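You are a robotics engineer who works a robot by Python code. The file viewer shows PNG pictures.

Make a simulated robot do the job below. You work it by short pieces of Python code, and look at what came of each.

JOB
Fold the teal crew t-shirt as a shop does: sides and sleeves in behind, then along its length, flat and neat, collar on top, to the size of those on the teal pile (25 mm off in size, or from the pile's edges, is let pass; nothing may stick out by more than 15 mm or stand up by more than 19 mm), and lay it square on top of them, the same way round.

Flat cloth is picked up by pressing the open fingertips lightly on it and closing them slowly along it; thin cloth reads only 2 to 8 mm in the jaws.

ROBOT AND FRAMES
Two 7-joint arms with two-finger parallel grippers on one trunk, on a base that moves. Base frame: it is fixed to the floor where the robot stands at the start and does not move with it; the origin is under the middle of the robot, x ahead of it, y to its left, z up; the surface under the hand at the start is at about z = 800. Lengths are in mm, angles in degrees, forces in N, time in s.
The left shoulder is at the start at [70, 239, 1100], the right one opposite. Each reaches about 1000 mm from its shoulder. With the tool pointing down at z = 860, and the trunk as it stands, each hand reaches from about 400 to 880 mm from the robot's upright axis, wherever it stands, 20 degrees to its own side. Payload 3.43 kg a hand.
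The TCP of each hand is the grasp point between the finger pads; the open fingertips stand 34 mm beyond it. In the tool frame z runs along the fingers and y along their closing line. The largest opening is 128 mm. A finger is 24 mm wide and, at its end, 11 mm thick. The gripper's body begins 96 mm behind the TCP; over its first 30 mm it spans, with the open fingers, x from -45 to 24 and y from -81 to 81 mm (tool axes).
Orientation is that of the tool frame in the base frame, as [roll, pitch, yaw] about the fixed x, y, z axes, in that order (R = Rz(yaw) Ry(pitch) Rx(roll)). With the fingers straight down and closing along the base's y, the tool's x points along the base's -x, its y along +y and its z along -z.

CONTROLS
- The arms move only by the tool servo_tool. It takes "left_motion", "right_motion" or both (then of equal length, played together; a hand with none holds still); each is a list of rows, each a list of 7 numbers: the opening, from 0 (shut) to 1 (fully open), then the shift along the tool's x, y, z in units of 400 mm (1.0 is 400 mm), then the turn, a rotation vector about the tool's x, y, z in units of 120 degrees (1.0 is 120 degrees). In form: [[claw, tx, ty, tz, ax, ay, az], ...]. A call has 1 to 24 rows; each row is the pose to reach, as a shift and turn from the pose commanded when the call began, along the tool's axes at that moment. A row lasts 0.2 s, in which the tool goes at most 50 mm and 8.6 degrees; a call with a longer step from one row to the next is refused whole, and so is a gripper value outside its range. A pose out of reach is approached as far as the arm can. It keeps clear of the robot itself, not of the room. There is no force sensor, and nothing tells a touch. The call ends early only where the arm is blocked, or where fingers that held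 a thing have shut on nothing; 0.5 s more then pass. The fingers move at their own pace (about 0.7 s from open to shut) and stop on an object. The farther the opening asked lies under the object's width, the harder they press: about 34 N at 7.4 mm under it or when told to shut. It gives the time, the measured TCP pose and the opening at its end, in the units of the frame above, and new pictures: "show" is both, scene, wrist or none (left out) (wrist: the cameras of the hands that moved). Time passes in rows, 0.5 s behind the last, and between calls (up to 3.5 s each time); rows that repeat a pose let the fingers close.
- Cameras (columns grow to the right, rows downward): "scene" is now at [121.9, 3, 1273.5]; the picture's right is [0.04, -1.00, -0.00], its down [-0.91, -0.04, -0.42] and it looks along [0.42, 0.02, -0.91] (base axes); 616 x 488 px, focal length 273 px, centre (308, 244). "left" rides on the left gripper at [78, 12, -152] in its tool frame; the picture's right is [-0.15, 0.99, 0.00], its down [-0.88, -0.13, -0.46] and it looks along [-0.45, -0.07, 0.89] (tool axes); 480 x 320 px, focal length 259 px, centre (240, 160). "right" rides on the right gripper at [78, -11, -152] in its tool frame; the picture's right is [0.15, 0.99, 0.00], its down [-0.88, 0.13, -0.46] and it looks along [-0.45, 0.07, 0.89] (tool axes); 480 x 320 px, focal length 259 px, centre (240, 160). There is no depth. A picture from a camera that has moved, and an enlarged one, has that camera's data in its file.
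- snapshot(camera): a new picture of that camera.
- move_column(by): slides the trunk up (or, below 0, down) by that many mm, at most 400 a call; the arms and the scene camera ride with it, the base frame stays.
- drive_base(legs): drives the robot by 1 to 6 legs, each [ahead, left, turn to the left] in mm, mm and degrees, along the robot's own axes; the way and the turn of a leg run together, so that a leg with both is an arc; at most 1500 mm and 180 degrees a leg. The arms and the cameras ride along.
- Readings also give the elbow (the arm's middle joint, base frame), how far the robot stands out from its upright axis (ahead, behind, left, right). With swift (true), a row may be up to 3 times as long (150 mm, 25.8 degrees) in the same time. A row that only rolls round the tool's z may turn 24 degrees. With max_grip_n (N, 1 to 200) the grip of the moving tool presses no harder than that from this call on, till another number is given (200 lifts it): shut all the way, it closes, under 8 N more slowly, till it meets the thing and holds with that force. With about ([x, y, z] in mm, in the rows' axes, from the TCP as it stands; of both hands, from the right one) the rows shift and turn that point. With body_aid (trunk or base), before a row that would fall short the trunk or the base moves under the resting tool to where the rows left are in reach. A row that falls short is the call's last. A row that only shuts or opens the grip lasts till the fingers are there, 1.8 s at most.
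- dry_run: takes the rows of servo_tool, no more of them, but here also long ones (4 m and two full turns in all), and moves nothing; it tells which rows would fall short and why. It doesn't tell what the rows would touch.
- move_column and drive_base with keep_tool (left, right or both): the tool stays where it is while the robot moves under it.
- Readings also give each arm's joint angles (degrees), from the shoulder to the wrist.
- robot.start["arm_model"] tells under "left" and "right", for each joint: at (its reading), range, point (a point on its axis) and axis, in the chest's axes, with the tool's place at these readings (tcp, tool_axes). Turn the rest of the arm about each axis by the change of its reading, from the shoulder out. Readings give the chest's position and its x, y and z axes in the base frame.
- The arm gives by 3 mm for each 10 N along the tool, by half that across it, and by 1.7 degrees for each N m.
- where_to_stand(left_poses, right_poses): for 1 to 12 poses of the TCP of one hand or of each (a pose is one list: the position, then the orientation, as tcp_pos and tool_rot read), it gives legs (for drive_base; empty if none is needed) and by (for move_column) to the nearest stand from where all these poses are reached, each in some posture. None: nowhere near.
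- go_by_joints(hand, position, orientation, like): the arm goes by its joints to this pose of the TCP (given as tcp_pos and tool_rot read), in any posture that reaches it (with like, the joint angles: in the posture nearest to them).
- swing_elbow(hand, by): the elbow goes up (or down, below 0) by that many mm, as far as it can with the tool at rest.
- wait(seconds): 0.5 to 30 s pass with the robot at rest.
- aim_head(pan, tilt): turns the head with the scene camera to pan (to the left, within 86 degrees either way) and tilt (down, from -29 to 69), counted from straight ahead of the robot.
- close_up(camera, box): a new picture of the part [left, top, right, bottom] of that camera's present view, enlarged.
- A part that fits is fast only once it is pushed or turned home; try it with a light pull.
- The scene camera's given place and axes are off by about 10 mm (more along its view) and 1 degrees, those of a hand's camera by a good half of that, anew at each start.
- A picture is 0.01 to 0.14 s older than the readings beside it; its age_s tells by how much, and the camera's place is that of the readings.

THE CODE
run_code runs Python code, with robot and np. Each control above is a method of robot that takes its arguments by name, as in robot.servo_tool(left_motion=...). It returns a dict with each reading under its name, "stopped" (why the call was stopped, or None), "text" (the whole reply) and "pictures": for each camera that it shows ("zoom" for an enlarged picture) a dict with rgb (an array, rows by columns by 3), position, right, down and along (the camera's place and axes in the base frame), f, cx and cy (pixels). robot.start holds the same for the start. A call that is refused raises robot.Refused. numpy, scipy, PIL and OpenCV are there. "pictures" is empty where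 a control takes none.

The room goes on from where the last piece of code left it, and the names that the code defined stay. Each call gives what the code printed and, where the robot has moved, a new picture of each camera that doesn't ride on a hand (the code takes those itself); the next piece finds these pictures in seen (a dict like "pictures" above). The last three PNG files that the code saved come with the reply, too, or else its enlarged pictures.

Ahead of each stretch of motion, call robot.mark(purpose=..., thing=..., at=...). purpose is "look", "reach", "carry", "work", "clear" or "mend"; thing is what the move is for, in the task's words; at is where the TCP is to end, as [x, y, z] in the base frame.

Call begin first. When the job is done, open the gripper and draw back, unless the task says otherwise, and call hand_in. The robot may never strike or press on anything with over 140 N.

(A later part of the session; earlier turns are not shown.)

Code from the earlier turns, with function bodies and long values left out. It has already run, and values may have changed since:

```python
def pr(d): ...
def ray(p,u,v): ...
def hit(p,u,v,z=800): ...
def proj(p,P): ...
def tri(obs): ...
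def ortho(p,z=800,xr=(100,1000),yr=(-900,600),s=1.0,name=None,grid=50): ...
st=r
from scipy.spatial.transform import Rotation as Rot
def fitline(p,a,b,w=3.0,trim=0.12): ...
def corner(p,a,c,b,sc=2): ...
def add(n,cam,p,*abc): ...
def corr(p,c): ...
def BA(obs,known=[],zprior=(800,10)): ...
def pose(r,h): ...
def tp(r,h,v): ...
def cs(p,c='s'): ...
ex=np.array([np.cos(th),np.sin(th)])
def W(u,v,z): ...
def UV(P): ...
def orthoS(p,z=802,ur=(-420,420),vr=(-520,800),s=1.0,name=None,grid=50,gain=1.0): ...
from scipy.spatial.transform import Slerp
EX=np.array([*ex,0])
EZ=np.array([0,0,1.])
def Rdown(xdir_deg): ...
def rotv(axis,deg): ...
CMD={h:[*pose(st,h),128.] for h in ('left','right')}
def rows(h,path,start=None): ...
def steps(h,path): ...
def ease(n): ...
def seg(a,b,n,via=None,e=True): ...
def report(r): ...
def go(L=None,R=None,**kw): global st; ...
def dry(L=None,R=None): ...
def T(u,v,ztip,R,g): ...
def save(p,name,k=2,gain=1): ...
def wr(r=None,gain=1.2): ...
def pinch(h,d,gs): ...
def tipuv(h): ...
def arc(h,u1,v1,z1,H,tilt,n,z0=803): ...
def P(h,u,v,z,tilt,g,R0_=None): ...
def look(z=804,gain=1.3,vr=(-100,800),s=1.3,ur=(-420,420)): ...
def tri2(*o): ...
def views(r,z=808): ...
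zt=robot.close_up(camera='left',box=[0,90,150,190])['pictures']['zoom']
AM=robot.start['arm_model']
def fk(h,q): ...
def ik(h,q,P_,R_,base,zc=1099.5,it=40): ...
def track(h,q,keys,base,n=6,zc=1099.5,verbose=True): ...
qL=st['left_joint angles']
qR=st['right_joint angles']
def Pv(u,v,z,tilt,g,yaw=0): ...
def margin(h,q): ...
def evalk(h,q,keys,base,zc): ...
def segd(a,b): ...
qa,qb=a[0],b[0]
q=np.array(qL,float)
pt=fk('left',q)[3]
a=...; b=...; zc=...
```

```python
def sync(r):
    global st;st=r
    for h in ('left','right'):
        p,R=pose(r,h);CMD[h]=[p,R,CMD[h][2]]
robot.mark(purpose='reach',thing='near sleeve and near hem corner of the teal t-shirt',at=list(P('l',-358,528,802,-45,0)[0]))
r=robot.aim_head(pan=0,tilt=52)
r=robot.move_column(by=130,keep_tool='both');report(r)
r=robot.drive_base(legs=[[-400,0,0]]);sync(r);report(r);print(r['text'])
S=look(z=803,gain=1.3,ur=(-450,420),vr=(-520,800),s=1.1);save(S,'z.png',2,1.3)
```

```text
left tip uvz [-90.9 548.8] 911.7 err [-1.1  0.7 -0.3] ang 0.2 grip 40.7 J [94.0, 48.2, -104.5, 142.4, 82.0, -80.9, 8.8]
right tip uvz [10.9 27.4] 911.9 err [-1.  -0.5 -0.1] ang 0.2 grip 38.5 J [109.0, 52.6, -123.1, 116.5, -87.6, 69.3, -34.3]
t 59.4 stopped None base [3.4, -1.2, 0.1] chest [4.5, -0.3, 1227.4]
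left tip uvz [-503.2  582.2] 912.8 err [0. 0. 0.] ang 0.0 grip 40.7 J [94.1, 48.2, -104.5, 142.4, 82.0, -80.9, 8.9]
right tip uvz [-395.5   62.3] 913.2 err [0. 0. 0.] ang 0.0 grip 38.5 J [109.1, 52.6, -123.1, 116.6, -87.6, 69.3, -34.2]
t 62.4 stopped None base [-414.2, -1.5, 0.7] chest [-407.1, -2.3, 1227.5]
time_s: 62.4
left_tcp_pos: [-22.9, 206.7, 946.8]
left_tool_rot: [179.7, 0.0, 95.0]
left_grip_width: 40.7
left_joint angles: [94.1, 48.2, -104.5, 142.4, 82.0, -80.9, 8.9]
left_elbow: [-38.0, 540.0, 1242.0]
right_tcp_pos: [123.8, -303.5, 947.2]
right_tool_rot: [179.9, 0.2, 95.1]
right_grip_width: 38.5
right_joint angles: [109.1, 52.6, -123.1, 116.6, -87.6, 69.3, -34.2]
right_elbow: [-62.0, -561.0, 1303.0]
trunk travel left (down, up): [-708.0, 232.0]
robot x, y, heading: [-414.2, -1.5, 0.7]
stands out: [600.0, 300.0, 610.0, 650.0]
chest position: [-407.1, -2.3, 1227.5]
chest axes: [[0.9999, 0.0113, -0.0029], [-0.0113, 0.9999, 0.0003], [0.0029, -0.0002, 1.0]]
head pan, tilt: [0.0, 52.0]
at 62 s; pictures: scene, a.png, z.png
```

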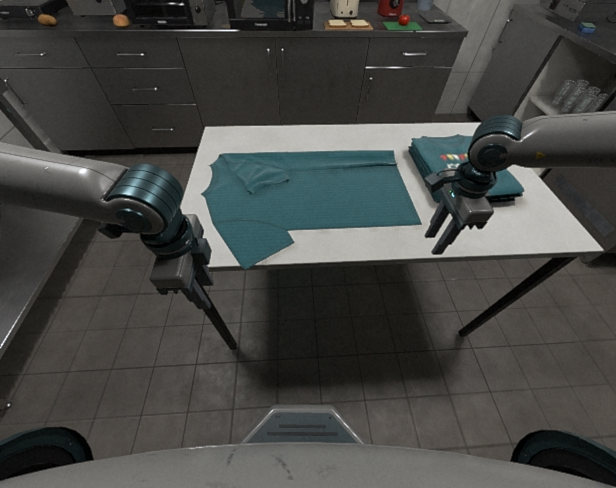

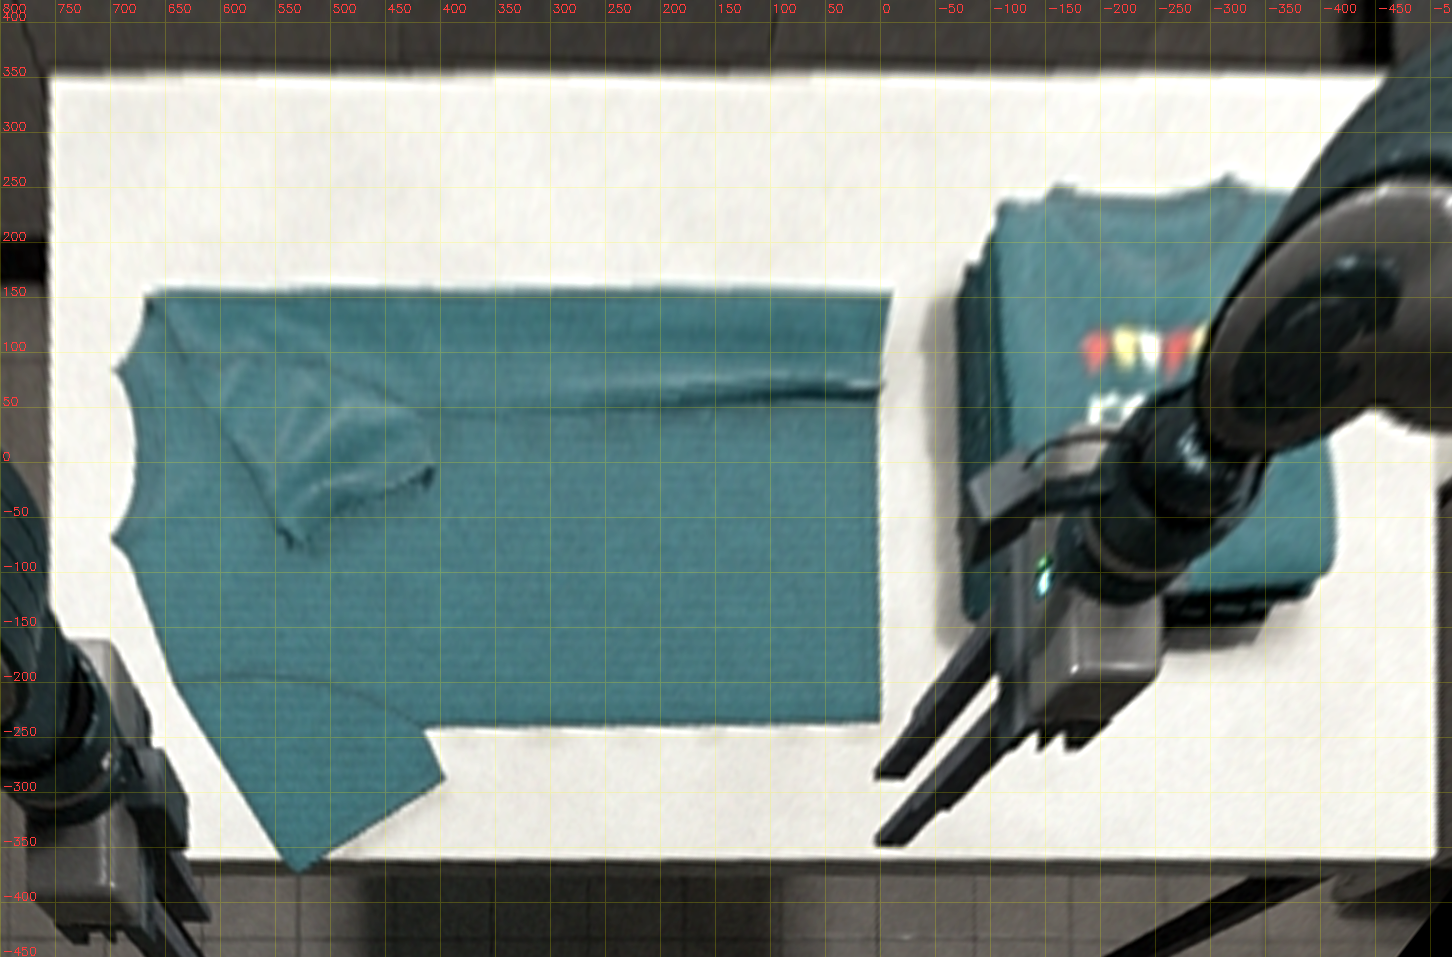

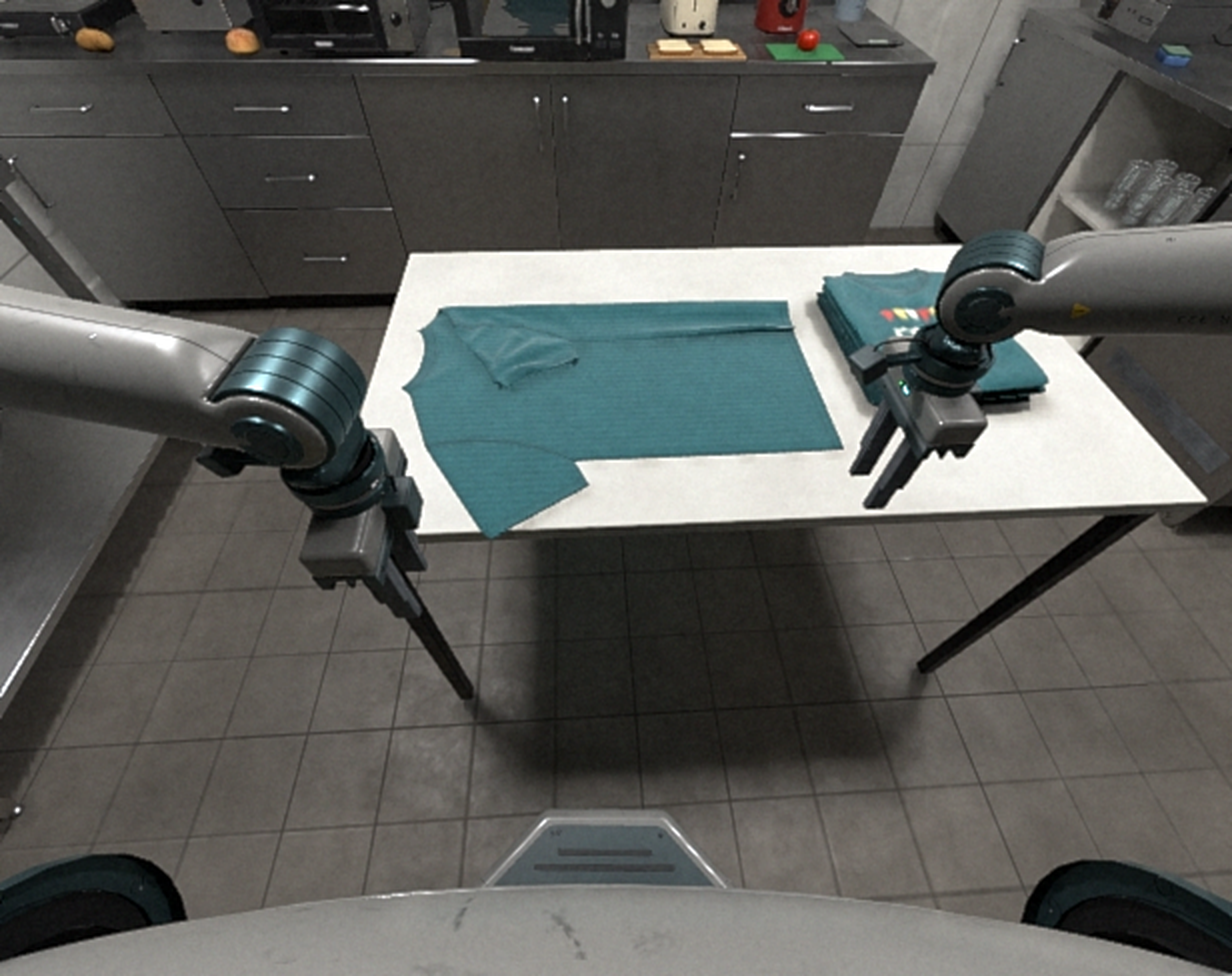

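```python
p=cs(S)
print('legs',hit(p,470/2,697/2,0).round(),hit(p,925/2,670/2,0).round())
for zz in (150,250,350): print('nose',zz,hit(p,545/2,812/2,zz).round(),hit(p,665/2,812/2,zz).round(),hit(p,725/2,885/2,zz).round())
gl=P('l',-377,528,821,-45,64);gr=P('r',-227,22,825,-4,28)
n=12;a=CMD['left'];sl=Slerp([0,1],Rot.from_matrix([a[1],gl[1]]))
t0=a[0]+34*a[1][:,2];t1=gl[0]+34*gl[1][:,2];via=W(-405,535,880)
L=[]
for s in ease(n):
    s=min(s,1.);R_=sl(s**1.3).as_matrix();t=t0*(1-s)**2+2*s*(1-s)*via+t1*s*s
    L.append([t-34*R_[:,2],R_,40+24*s])
R=seg(CMD['right'],gr,n,via=gr[0]+[-15,0,70])
print(steps('left',L),steps('right',R));d=dry(L,R)
if 'every row' in d['text']:
    robot.mark(purpose='reach',thing='near sleeve and near hem corner of the teal t-shirt',at=list(gl[0]))
    r=go(L,R,show='wrist')
    zl=robot.close_up(camera='left',box=[130,50,370,210])['pictures']['zoom'];save(zl,'zl.png',2,1.2)
    orthoS(cs(r['pictures']['right'],'r'),ur=(-320,-120),vr=(-60,140),s=3,grid=20,name='a.png')
    zs=robot.close_up(camera='scene',box=[205,220,305,300])['pictures']['zoom'];save(zs,'z.png',2,1.4)
```

```text
legs [136. 352.   0.] [ 230. -839.   -0.]
nose 150 [-131.  124.  150.] [-127. -120.  150.] [-245. -229.  150.]
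nose 250 [-142.  114.  250.] [-138. -110.  250.] [-248. -212.  250.]
nose 350 [-154.  105.  350.] [-150. -101.  350.] [-250. -194.  350.]
(np.float64(18.0), np.float64(5.5)) (np.float64(24.7), np.float64(0.5))
every row is in reach
left tip uvz [-376.5  527.4] 820.6 err [ 0.6 -0.5 -0.3] ang 0.1 grip 64.8 J [74.8, 33.6, -119.6, 137.9, 12.3, -97.6, 28.6]
right tip uvz [-226.2   22.1] 824.4 err [ 0.8  0.2 -0.6] ang 0.3 grip 28.1 J [94.4, 40.2, -119.7, 79.9, -83.9, 60.9, -55.5]
t 65.5 stopped None base [-414.2, -1.5, 0.8] chest [-405.5, -2.5, 1227.5]
at 66 s; pictures: scene, zl.png, a.png, z.png
```

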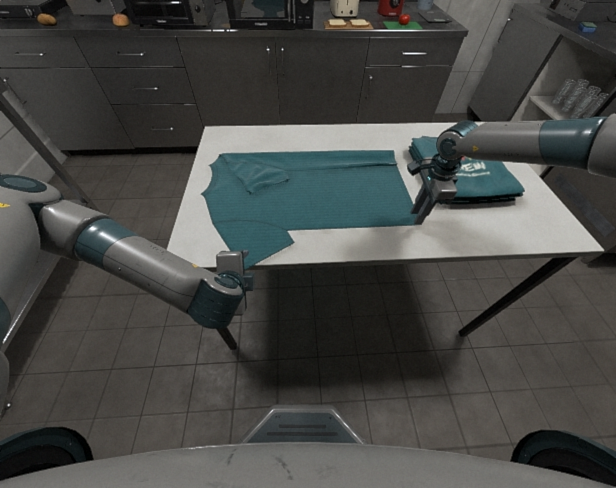

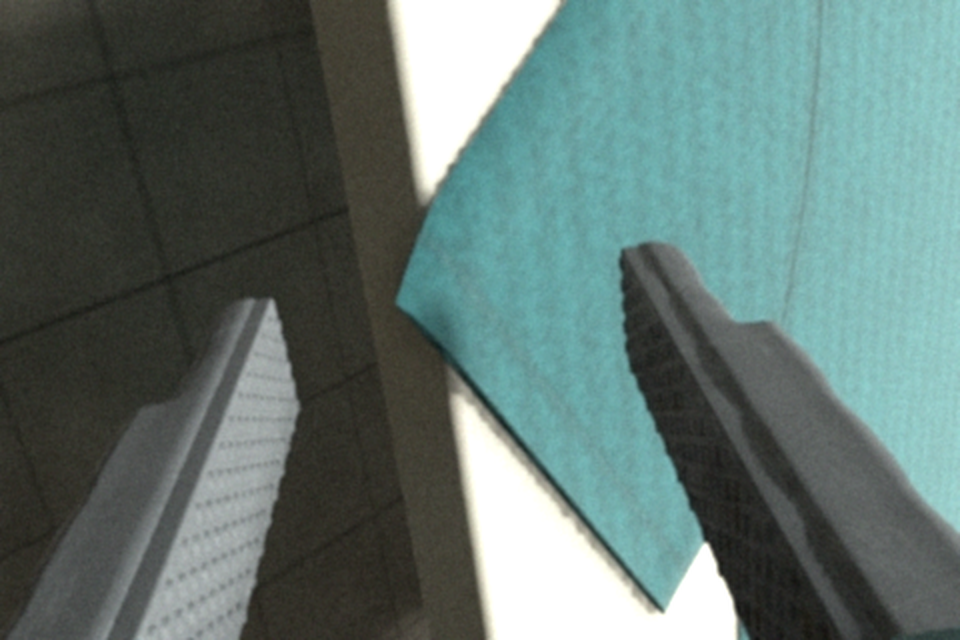

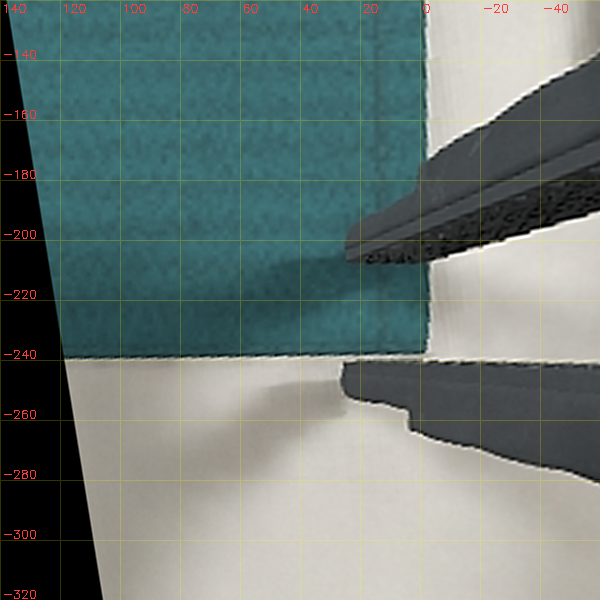

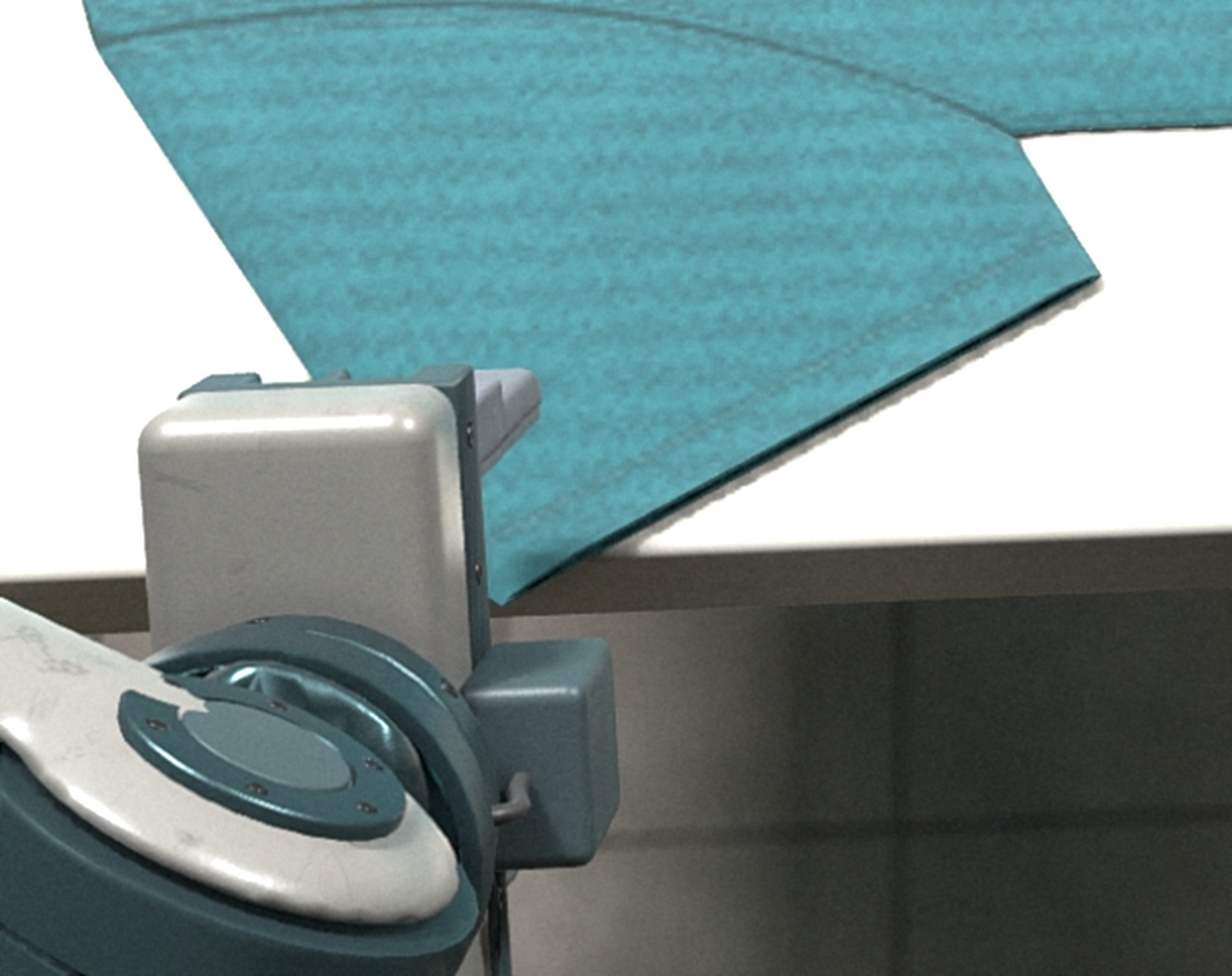

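```python
a,b=cs(zt,'l'),cs(zl,'l')
print('tip',tri2((a,122,360),(b,397,303)))
print('cuff corner',tri2((cs(zs),1100,275),(b,664,611)))
for uv in [(388,0),(418,200),(450,385),(484,638)]: print('edge',UV(hit(b,uv[0]/2,uv[1]/2,800)).round(1))
for uv in [(310,0),(424,638)]:
    o,d=ray(b,uv[0]/2,uv[1]/2);k=(-357-UV(o)[0])/(d[:2]@ex);print('under',(o+k*d)[2])
print(UV(b['position']),b['position'])
```

```text
tip (array([-372.4,  529. ]), np.float64(801.4), [array([0.2, 1.2]), array([-0.4, -1.1])])
cuff corner (array([-285.9,  394. ]), np.float64(800.2), [array([0.2, 0.4]), array([ 0.3, -0.1])])
edge [-360.3  584.6]
edge [-360.8  546.5]
edge [-360.1  504.3]
edge [-362.1  434.1]
under 772.3356744225396
under 768.7550663514139
[-501.13811609  599.21956533] [-21.97704321 223.79306708 957.33012946]
at 66 s; pictures: none, as the robot has not moved
```

```python
gl=P('l',-358,529,801.8,-45,64);gr=P('r',-227.5,20,800.3,-4,28)
robot.mark(purpose='reach',thing='near sleeve and near hem corner of the teal t-shirt',at=list(gl[0]))
r=go(seg(CMD['left'],gl,5),seg(CMD['right'],gr,5))
pl,Rl_,_=CMD['left']
L=[[pl,Rl_,g] for g in (54,44,34,24,14,0,0,0)]
R=pinch('right',EX,[24.5,21,17.5,14,0,0,0,0])
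r=go(L,R,show='wrist')
wr()
```

```text
left tip uvz [-357.7  529. ] 801.4 err [ 0.3  0.  -0.3] ang 0.1 grip 64.8 J [74.0, 34.2, -119.8, 133.4, 11.2, -93.0, 27.5]
right tip uvz [-226.2   20.4] 802.5 err [1.3 0.5 2.2] ang 0.2 grip 28.1 J [92.2, 39.8, -119.7, 78.4, -84.7, 59.2, -55.9]
t 67.0 stopped None base [-414.2, -1.5, 0.8] chest [-406.0, -2.2, 1227.6]
left tip uvz [-357.1  528.4] 803.8 err [ 0.7 -0.5  1.8] ang 0.6 grip 2.6 J [74.4, 33.8, -120.5, 133.5, 10.7, -93.4, 28.2]
right tip uvz [-215.1   20.5] 803.0 err [0.5 0.4 2.7] ang 0.3 grip 1.9 J [91.3, 38.5, -118.7, 75.0, -83.2, 60.0, -58.5]
t 69.3 stopped None base [-414.1, -1.5, 0.8] chest [-406.7, -2.2, 1228.0]
at 69 s; pictures: scene, w.png
```

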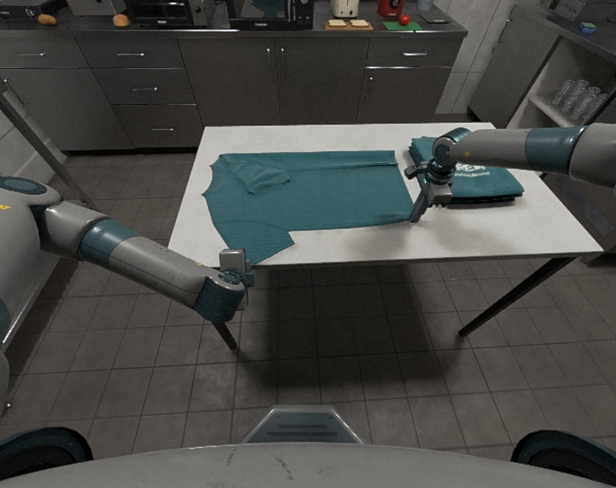

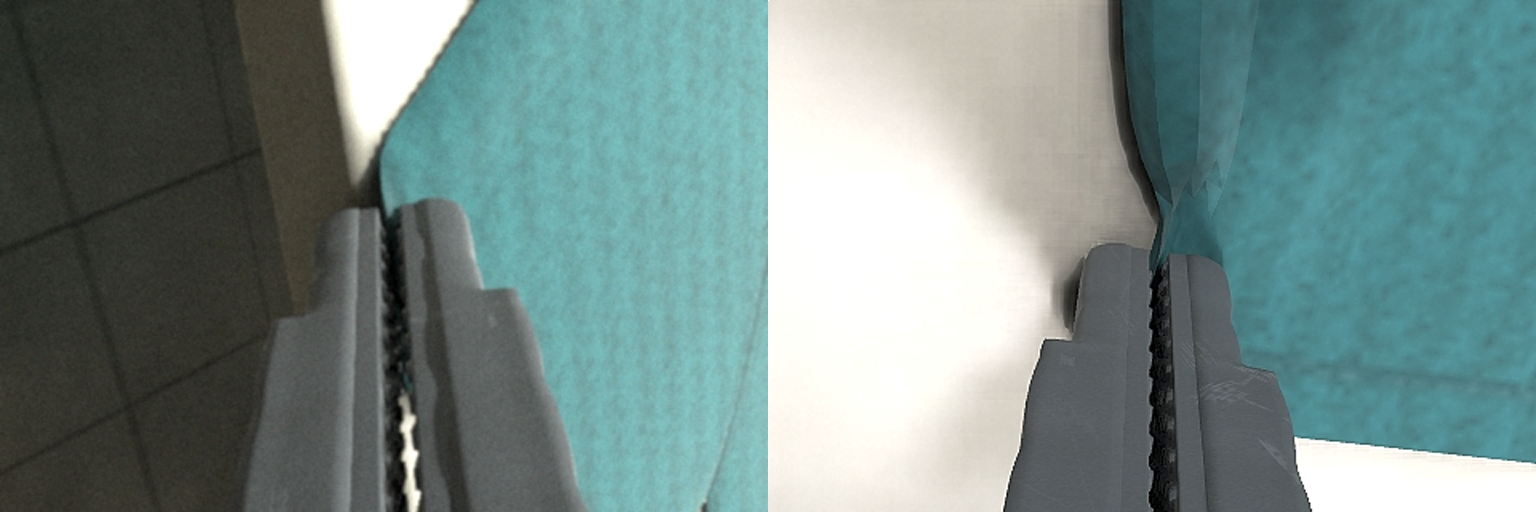

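```python
def zoomo(box,name='a.png',**kw):
    z=robot.close_up(camera='scene',box=box)['pictures']['zoom'];orthoS(cs(z),name=name,**kw);return z
z=zoomo([180,110,450,290],z=804,ur=(-400,220),vr=(-60,760),s=1.5,gain=1.3)
z=robot.close_up(camera='right',box=[170,40,320,190])['pictures']['zoom'];save(z,'zl.png',2,1.4)
z=robot.close_up(camera='scene',box=[375,190,435,240])['pictures']['zoom'];save(z,'z.png',1,1.6)
```

```text
at 69 s; pictures: a.png, zl.png, z.png
```

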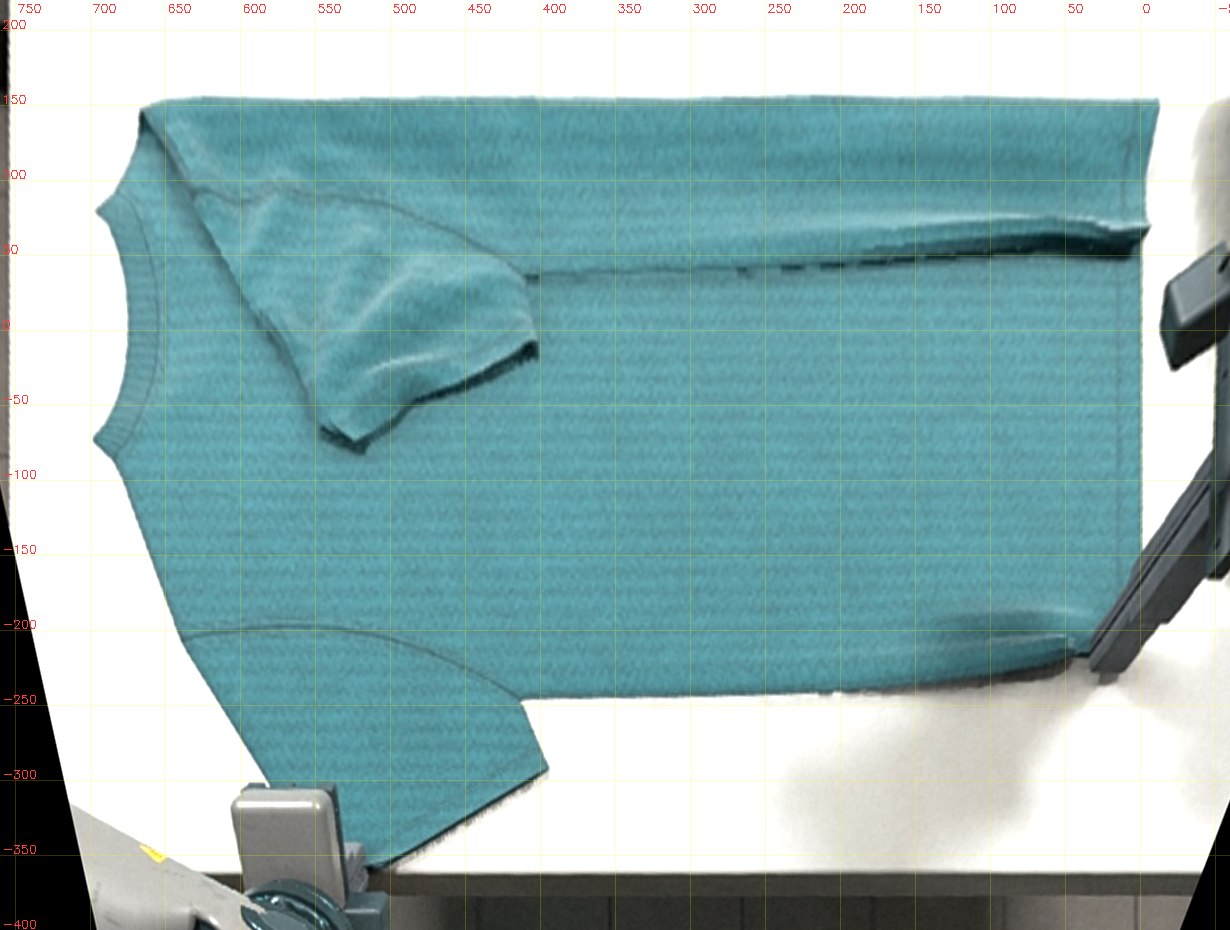

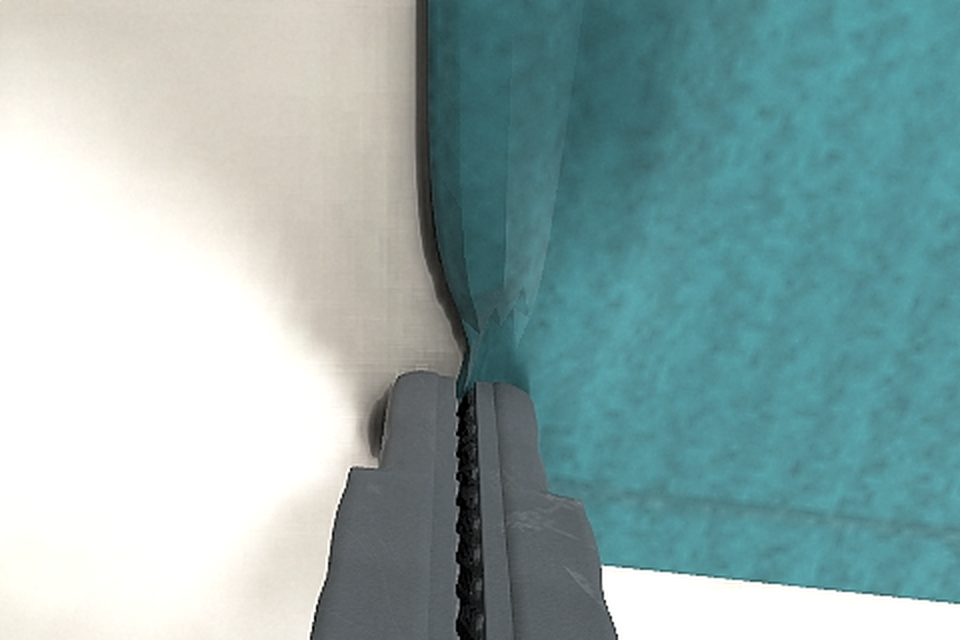

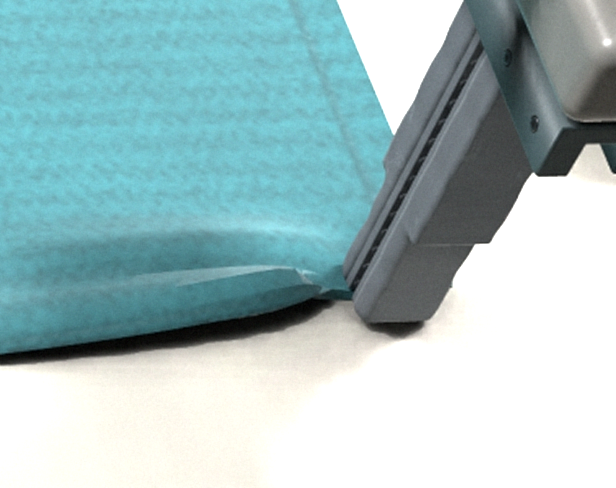

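```python
def upL(s): return P('l',-358+(358-150)*s,529,802+(1012-802)*s+22*np.sin(np.pi*s),-45*(1-s),0)
def upR(s): return P('r',-215.5+(215.5-150)*s,20,802+(874-802)*s+12*np.sin(np.pi*s),-4*(1-s),0)
ss=[0.03,0.09,0.17,0.25,0.3]
L=[upL(s) for s in ss];R=[upR(s) for s in ss]
print(steps('left',L),steps('right',R))
robot.mark(purpose='work',thing='fold the near side and sleeve in',at=list(upL(1)[0]))
r=go(L,R,show='wrist')
wr()
z=robot.close_up(camera='scene',box=[370,175,445,235])['pictures']['zoom'];save(z,'z.png',1,1.6)
```

```text
(np.float64(29.6), np.float64(3.6)) (np.float64(10.1), np.float64(0.3))
left tip uvz [-294.6  529.1] 883.1 err [0.9 0.1 0.3] ang 0.1 grip 2.2 J [90.5, 37.5, -111.2, 126.6, 45.0, -78.0, 12.8]
right tip uvz [-195.2   19.8] 833.0 err [ 0.7 -0.3 -0.3] ang 0.1 grip 1.9 J [93.5, 36.3, -118.5, 70.4, -79.1, 63.7, -62.3]
t 70.9 stopped None base [-414.2, -1.5, 0.8] chest [-405.1, -2.3, 1228.4]
at 71 s; pictures: scene, w.png, z.png
```

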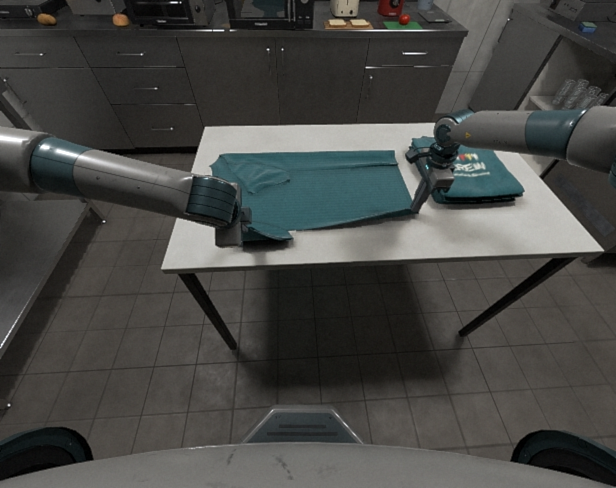

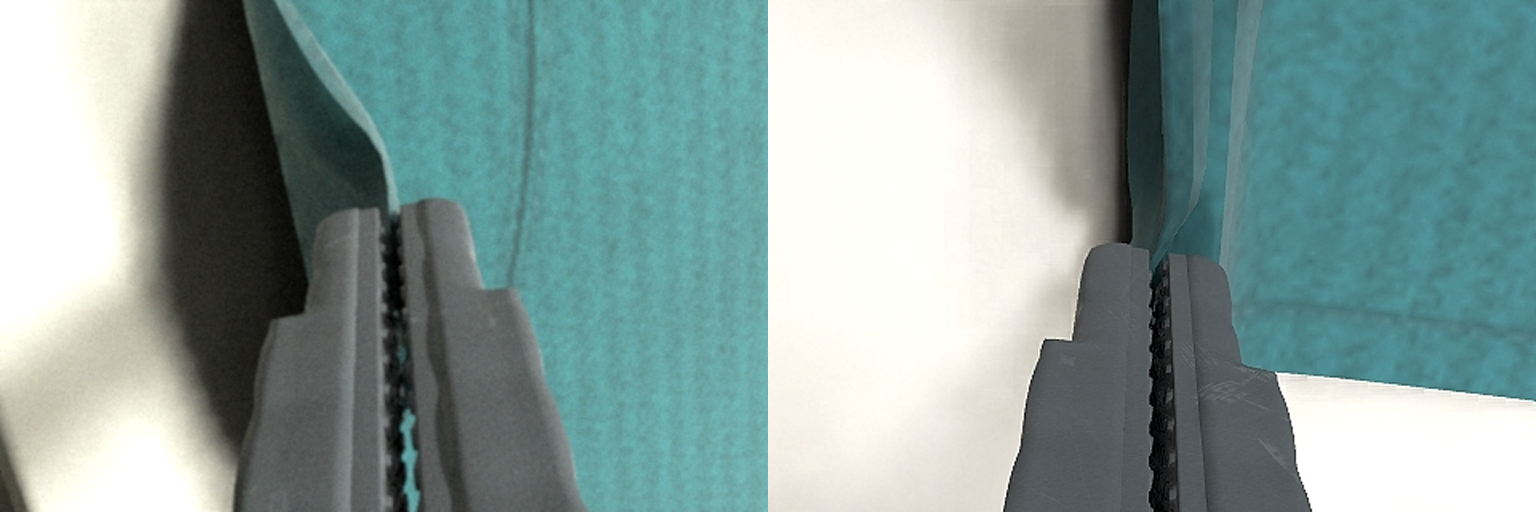

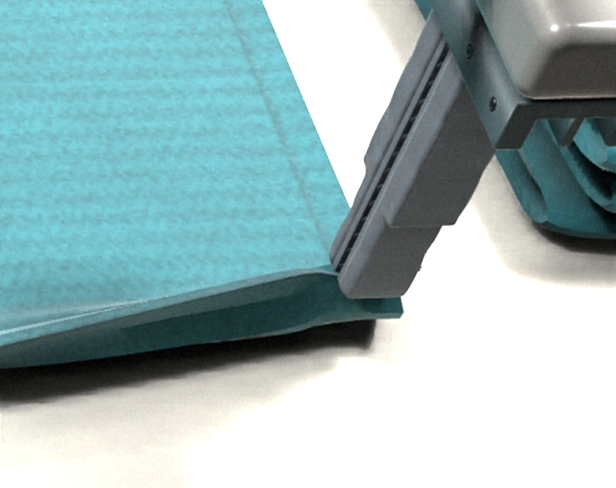

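```python
def upR2(s):
    k=upR(s);k[0]=k[0]+EZ*8*(s-0.3)/0.7;return k
ss=0.3+0.7*ease(9)
L=[upL(s) for s in ss];R=[upR2(s) for s in ss]
print(steps('left',L),steps('right',R));d=dry(L,R)
if 'every row' in d['text']:
    r=go(L,R,show='wrist')
    z=robot.close_up(camera='scene',box=[170,90,450,270])['pictures']['zoom'];save(z,'z.png',2,1.6)
    orthoS(cs(z),name='a.png',z=802,ur=(-400,220),vr=(-60,760),s=1.5,gain=1.3)
    wr()
```

```text
(np.float64(31.8), np.float64(4.8)) (np.float64(10.5), np.float64(0.4))
every row is in reach
left tip uvz [-149.5  529.2] 1012.0 err [0.3 0.2 0. ] ang 0.2 grip 2.2 J [99.9, 23.4, -100.2, 67.3, 100.4, -87.6, -43.4]
right tip uvz [-149.    20.2] 881.5 err [ 0.9  0.2 -0.5] ang 0.3 grip 1.9 J [93.9, 29.3, -114.9, 53.6, -73.1, 73.4, -72.7]
t 73.4 stopped None base [-414.2, -1.5, 0.8] chest [-404.3, -2.3, 1227.9]
at 76 s; pictures: scene, z.png, a.png, w.png
```

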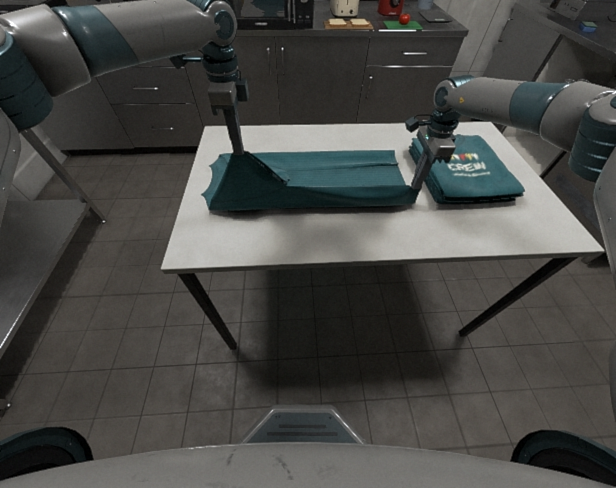

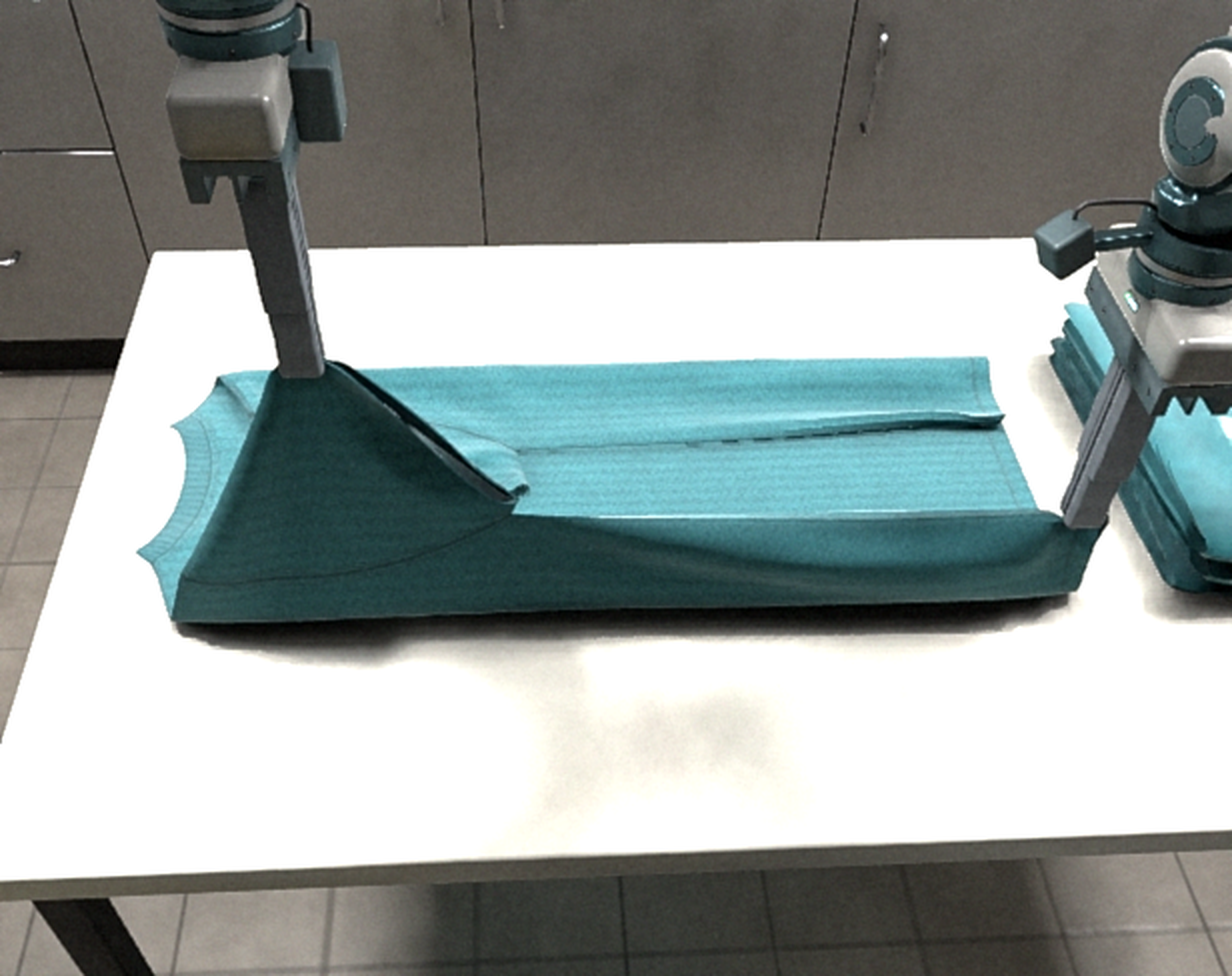

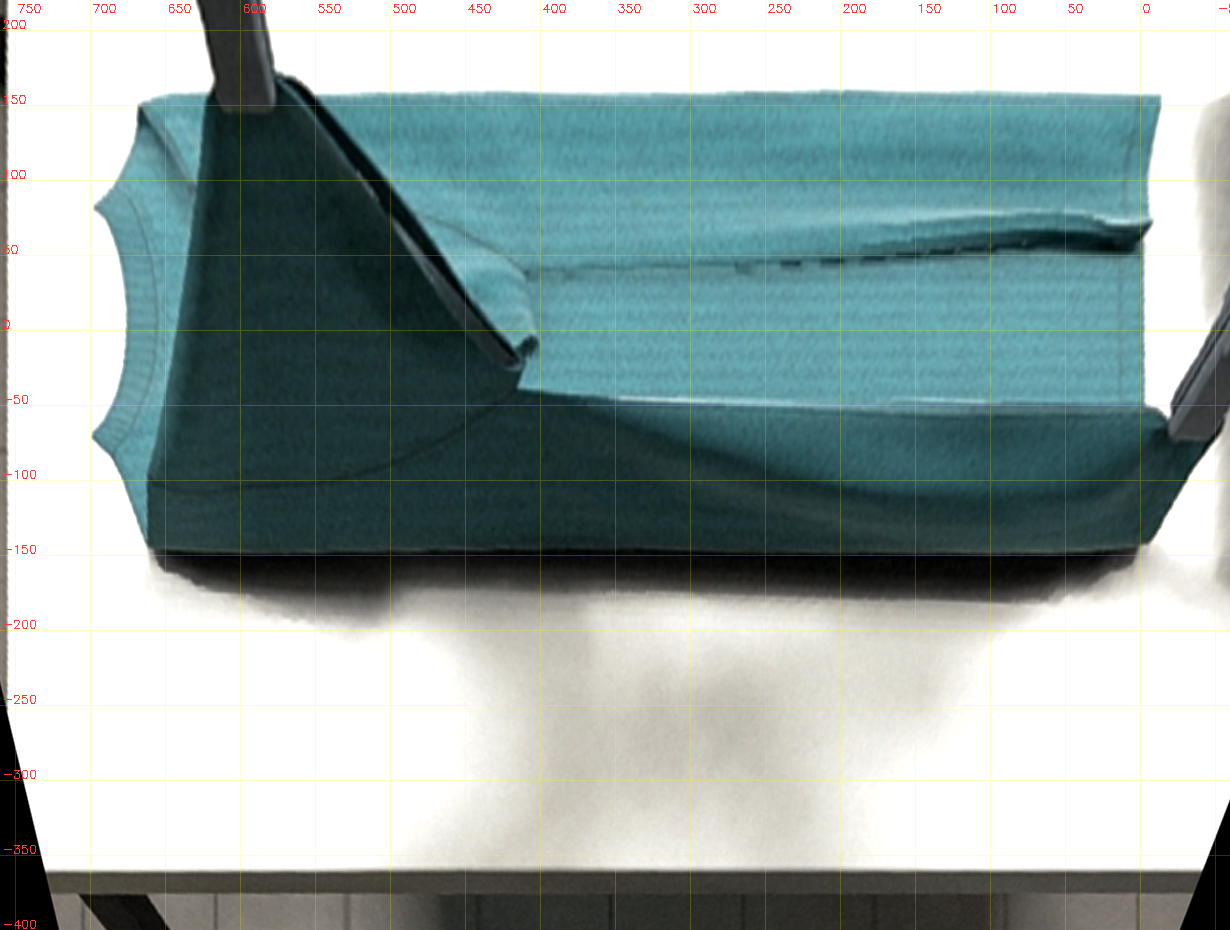

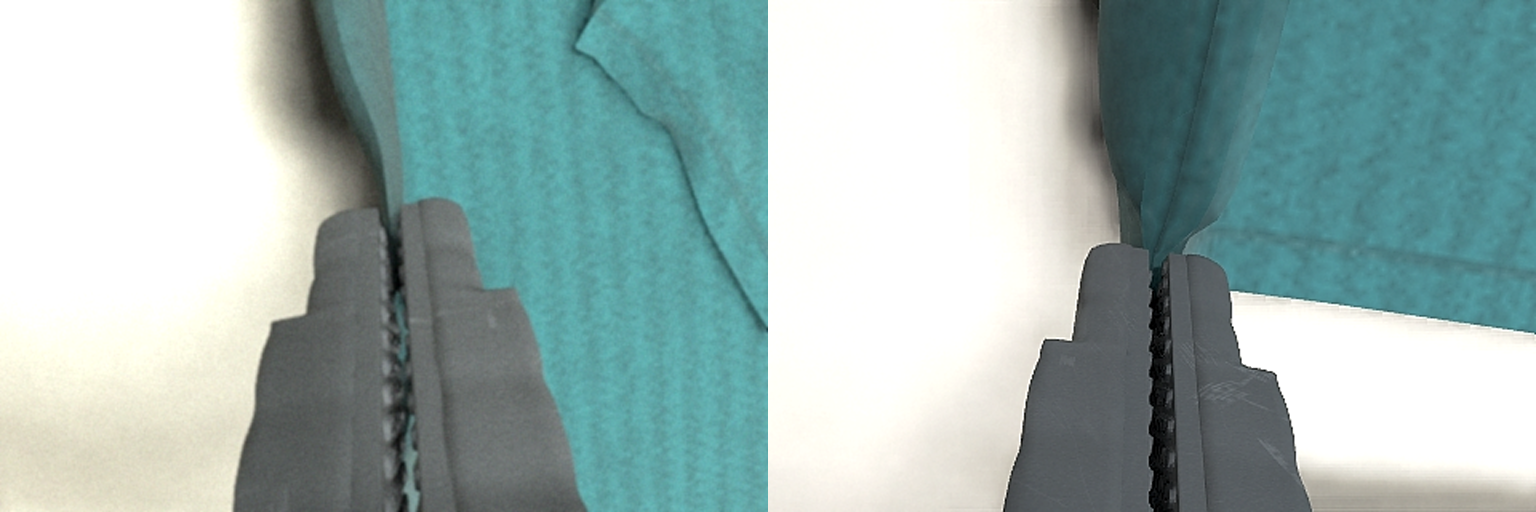

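```python
zc=1228;qa=st['left_joint angles'];qb=st['right_joint angles']
uF,uN=108,-97
def Dp(u,v,tilt=0): return Pv(u,v,805+min(v-20,660-v)*0.97,tilt,0,180)
for base in [(-60,-220,0),(-80,-200,-8),(-60,-180,-5),(-40,-200,0)]:
    a=evalk('left',qa,[P('l',-148,528,1015,0,0),P('l',68,528,815,20,0),P('l',140,528,808,0,0),Pv(uF,200,900,0,30,135),Dp(uF,20),Dp(uF,340),Dp(uF,400)],base,zc)
    b=evalk('right',qb,[P('r',-146,25,872,0,0),P('r',-50,25,815,30,0),P('r',10,25,808,0,0),Pv(uN,20,860,0,30,135),Dp(uN,20),Dp(uN,340),Dp(uN,400)],base,zc)
    print('B3',base,a[1:3],b[1:3],[segd(x,y) for x,y in zip(a[3],b[3])])
for base in [(-100,100,0),(-130,130,0),(-110,110,5),(-110,110,-5),(-150,140,0),(-80,70,0),(-80,70,10)]:
  for v0 in (340,400):
    a2=evalk('left',a[0],[Dp(uF,v0),Pv(uF,655,825,-15,0,180),Pv(uF,715,812,0,0,180)],base,zc)
    b2=evalk('right',b[0],[Dp(uN,v0),Pv(uN,655,825,-15,0,180),Pv(uN,715,812,0,0,180)],base,zc)
    print('B4',base,v0,a2[1:3],b2[1:3],[segd(x,y) for x,y in zip(a2[3],b2[3])])
```

```text
B3 (-60, -220, 0) (np.float64(0.3), array([ 58.,  17.,  37.,  10.,  56.,  22., 106.])) (np.float64(0.3), array([51.,  3., 19., 16., 65., 34., 77.])) [479, 479, 479, 276, 173, 148, 138]
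B3 (-80, -200, -8) (np.float64(0.3), array([ 55.,  25.,  34.,   7.,  56.,  19., 105.])) (np.float64(28.9), array([54.,  0., 23., 24., 70., 24., 70.])) [479, 479, 479, 276, 178, 155, 156]
B3 (-60, -180, -5) (np.float64(0.3), array([ 57.,  19.,  36.,   5.,  56.,  21., 103.])) (np.float64(0.3), array([50.,  3., 19., 18., 67., 31., 75.])) [479, 479, 479, 276, 179, 162, 155]
B3 (-40, -200, 0) (np.float64(0.3), array([ 58.,  16.,  37.,   6.,  56.,  22., 103.])) (np.float64(0.3), array([48.,  5., 17., 12., 62., 36., 79.])) [479, 479, 479, 276, 180, 160, 151]
B4 (-100, 100, 0) 340 (np.float64(0.2), array([ 63.,  15.,  37.,  42.,  54.,  21., 112.])) (np.float64(0.3), array([39.,  1., 24., 31., 70., 23., 60.])) [158, 142, 147]
B4 (-100, 100, 0) 400 (np.float64(0.2), array([ 66.,  26.,  37.,  58.,  57.,  27., 111.])) (np.float64(0.2), array([43.,  1., 23., 31., 70., 23., 67.])) [167, 142, 147]
B4 (-130, 130, 0) 340 (np.float64(90.0), array([ 67.,   0.,  45.,   0.,  55.,  15., 134.])) (np.float64(0.3), array([40.,  2., 22., 35., 85., 36., 54.])) [117, 38, 34]
B4 (-130, 130, 0) 400 (np.float64(0.2), array([ 68.,  18.,  37.,  42.,  57.,  24., 116.])) (np.float64(0.2), array([44.,  1., 21., 34., 85., 36., 61.])) [151, 137, 141]
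B4 (-110, 110, 5) 340 (np.float64(2.9), array([ 66.,   0.,  49.,  17.,  65.,  15., 116.])) (np.float64(0.3), array([37.,  3., 21., 28., 90., 41., 61.])) [127, 127, 132]
B4 (-110, 110, 5) 400 (np.float64(0.2), array([ 67.,  15.,  38.,  44.,  57.,  25., 117.])) (np.float64(0.2), array([42.,  3., 20., 28., 91., 41., 68.])) [152, 132, 138]
B4 (-110, 110, -5) 340 (np.float64(0.2), array([ 63.,  21.,  36.,  46.,  54.,  21., 109.])) (np.float64(18.0), array([41.,  0., 25., 36., 51., 11., 55.])) [163, 154, 154]
B4 (-110, 110, -5) 400 (np.float64(0.2), array([ 66.,  32.,  36.,  59.,  57.,  27., 109.])) (np.float64(18.0), array([45.,  0., 25., 36., 51., 11., 62.])) [172, 154, 154]
B4 (-150, 140, 0) 340 (np.float64(73.7), array([ 67.,   0.,  49.,   0.,  59.,  17., 134.])) (np.float64(0.3), array([40.,  2., 21., 38., 87., 38., 50.])) [117, 37, 35]
B4 (-150, 140, 0) 400 (np.float64(0.2), array([ 69.,  12.,  38.,  27.,  57.,  22., 120.])) (np.float64(0.2), array([45.,  2., 20., 37., 88., 38., 57.])) [130, 130, 134]
B4 (-80, 70, 0) 340 (np.float64(0.2), array([ 62.,  23.,  37.,  55.,  54.,  23., 108.])) (np.float64(16.4), array([39.,  0., 25., 29., 53., 11., 64.])) [170, 147, 149]
B4 (-80, 70, 0) 400 (np.float64(0.1), array([ 65.,  32.,  37.,  57.,  57.,  28., 108.])) (np.float64(16.4), array([43.,  0., 25., 30., 53., 11., 71.])) [175, 147, 149]
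B4 (-80, 70, 10) 340 (np.float64(0.2), array([ 63.,   6.,  35.,  36.,  54.,  20., 117.])) (np.float64(0.3), array([34.,  3., 21., 21., 90., 40., 70.])) [145, 127, 133]
B4 (-80, 70, 10) 400 (np.float64(0.2), array([ 66.,  17.,  38.,  54.,  57.,  26., 116.])) (np.float64(0.2), array([39.,  3., 20., 22., 91., 41., 77.])) [157, 126, 132]
at 76 s; pictures: none, as the robot has not moved
```

```python
robot.mark(purpose='work',thing='fold the near side and sleeve in',at=list(P('l',65,529,822,15,0)[0]))
r=robot.drive_base(legs=[[340,-200,-0.8]],keep_tool='both');report(r);print(r['text'])
z=robot.snapshot(camera='scene')['pictures']['scene'];save(z,'z.png',2,1.4)
wr()
```

```text
left tip uvz [-149.   527.3] 1011.9 err [ 1.  -1.6 -0.1] ang 0.3 grip 2.2 J [108.9, 76.9, -100.4, 135.2, 98.4, -92.5, -27.4]
right tip uvz [-147.8   18.8] 882.0 err [ 2.2 -1.1  0. ] ang 0.2 grip 1.9 J [103.7, 30.0, -120.6, 129.8, -96.3, 64.2, 3.8]
t 85.1 stopped None base [-68.8, -203.8, -0.1] chest [-64.6, -202.5, 1227.2]
time_s: 85.1
left_tcp_pos: [334.5, 178.7, 1045.9]
left_tool_rot: [179.9, 0.0, 94.6]
left_grip_width: 2.2
left_joint angles: [108.9, 76.9, -100.4, 135.2, 98.4, -92.5, -27.4]
left_elbow: [124.0, 446.0, 1264.0]
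right_tcp_pos: [374.1, -328.4, 916.0]
right_tool_rot: [179.9, -0.1, 94.2]
right_grip_width: 1.9
right_joint angles: [103.7, 30.0, -120.6, 129.8, -96.3, 64.2, 3.8]
right_elbow: [379.0, -633.0, 1303.0]
trunk travel left (down, up): [-708.0, 232.0]
robot x, y, heading: [-68.8, -203.8, -0.1]
stands out: [520.0, 300.0, 720.0, 510.0]
chest position: [-64.6, -202.5, 1227.2]
chest axes: [[1.0, -0.0004, -0.0036], [0.0004, 1.0, -0.0009], [0.0036, 0.0009, 1.0]]
head pan, tilt: [0.0, 52.0]
at 88 s; pictures: scene, z.png, w.png
```

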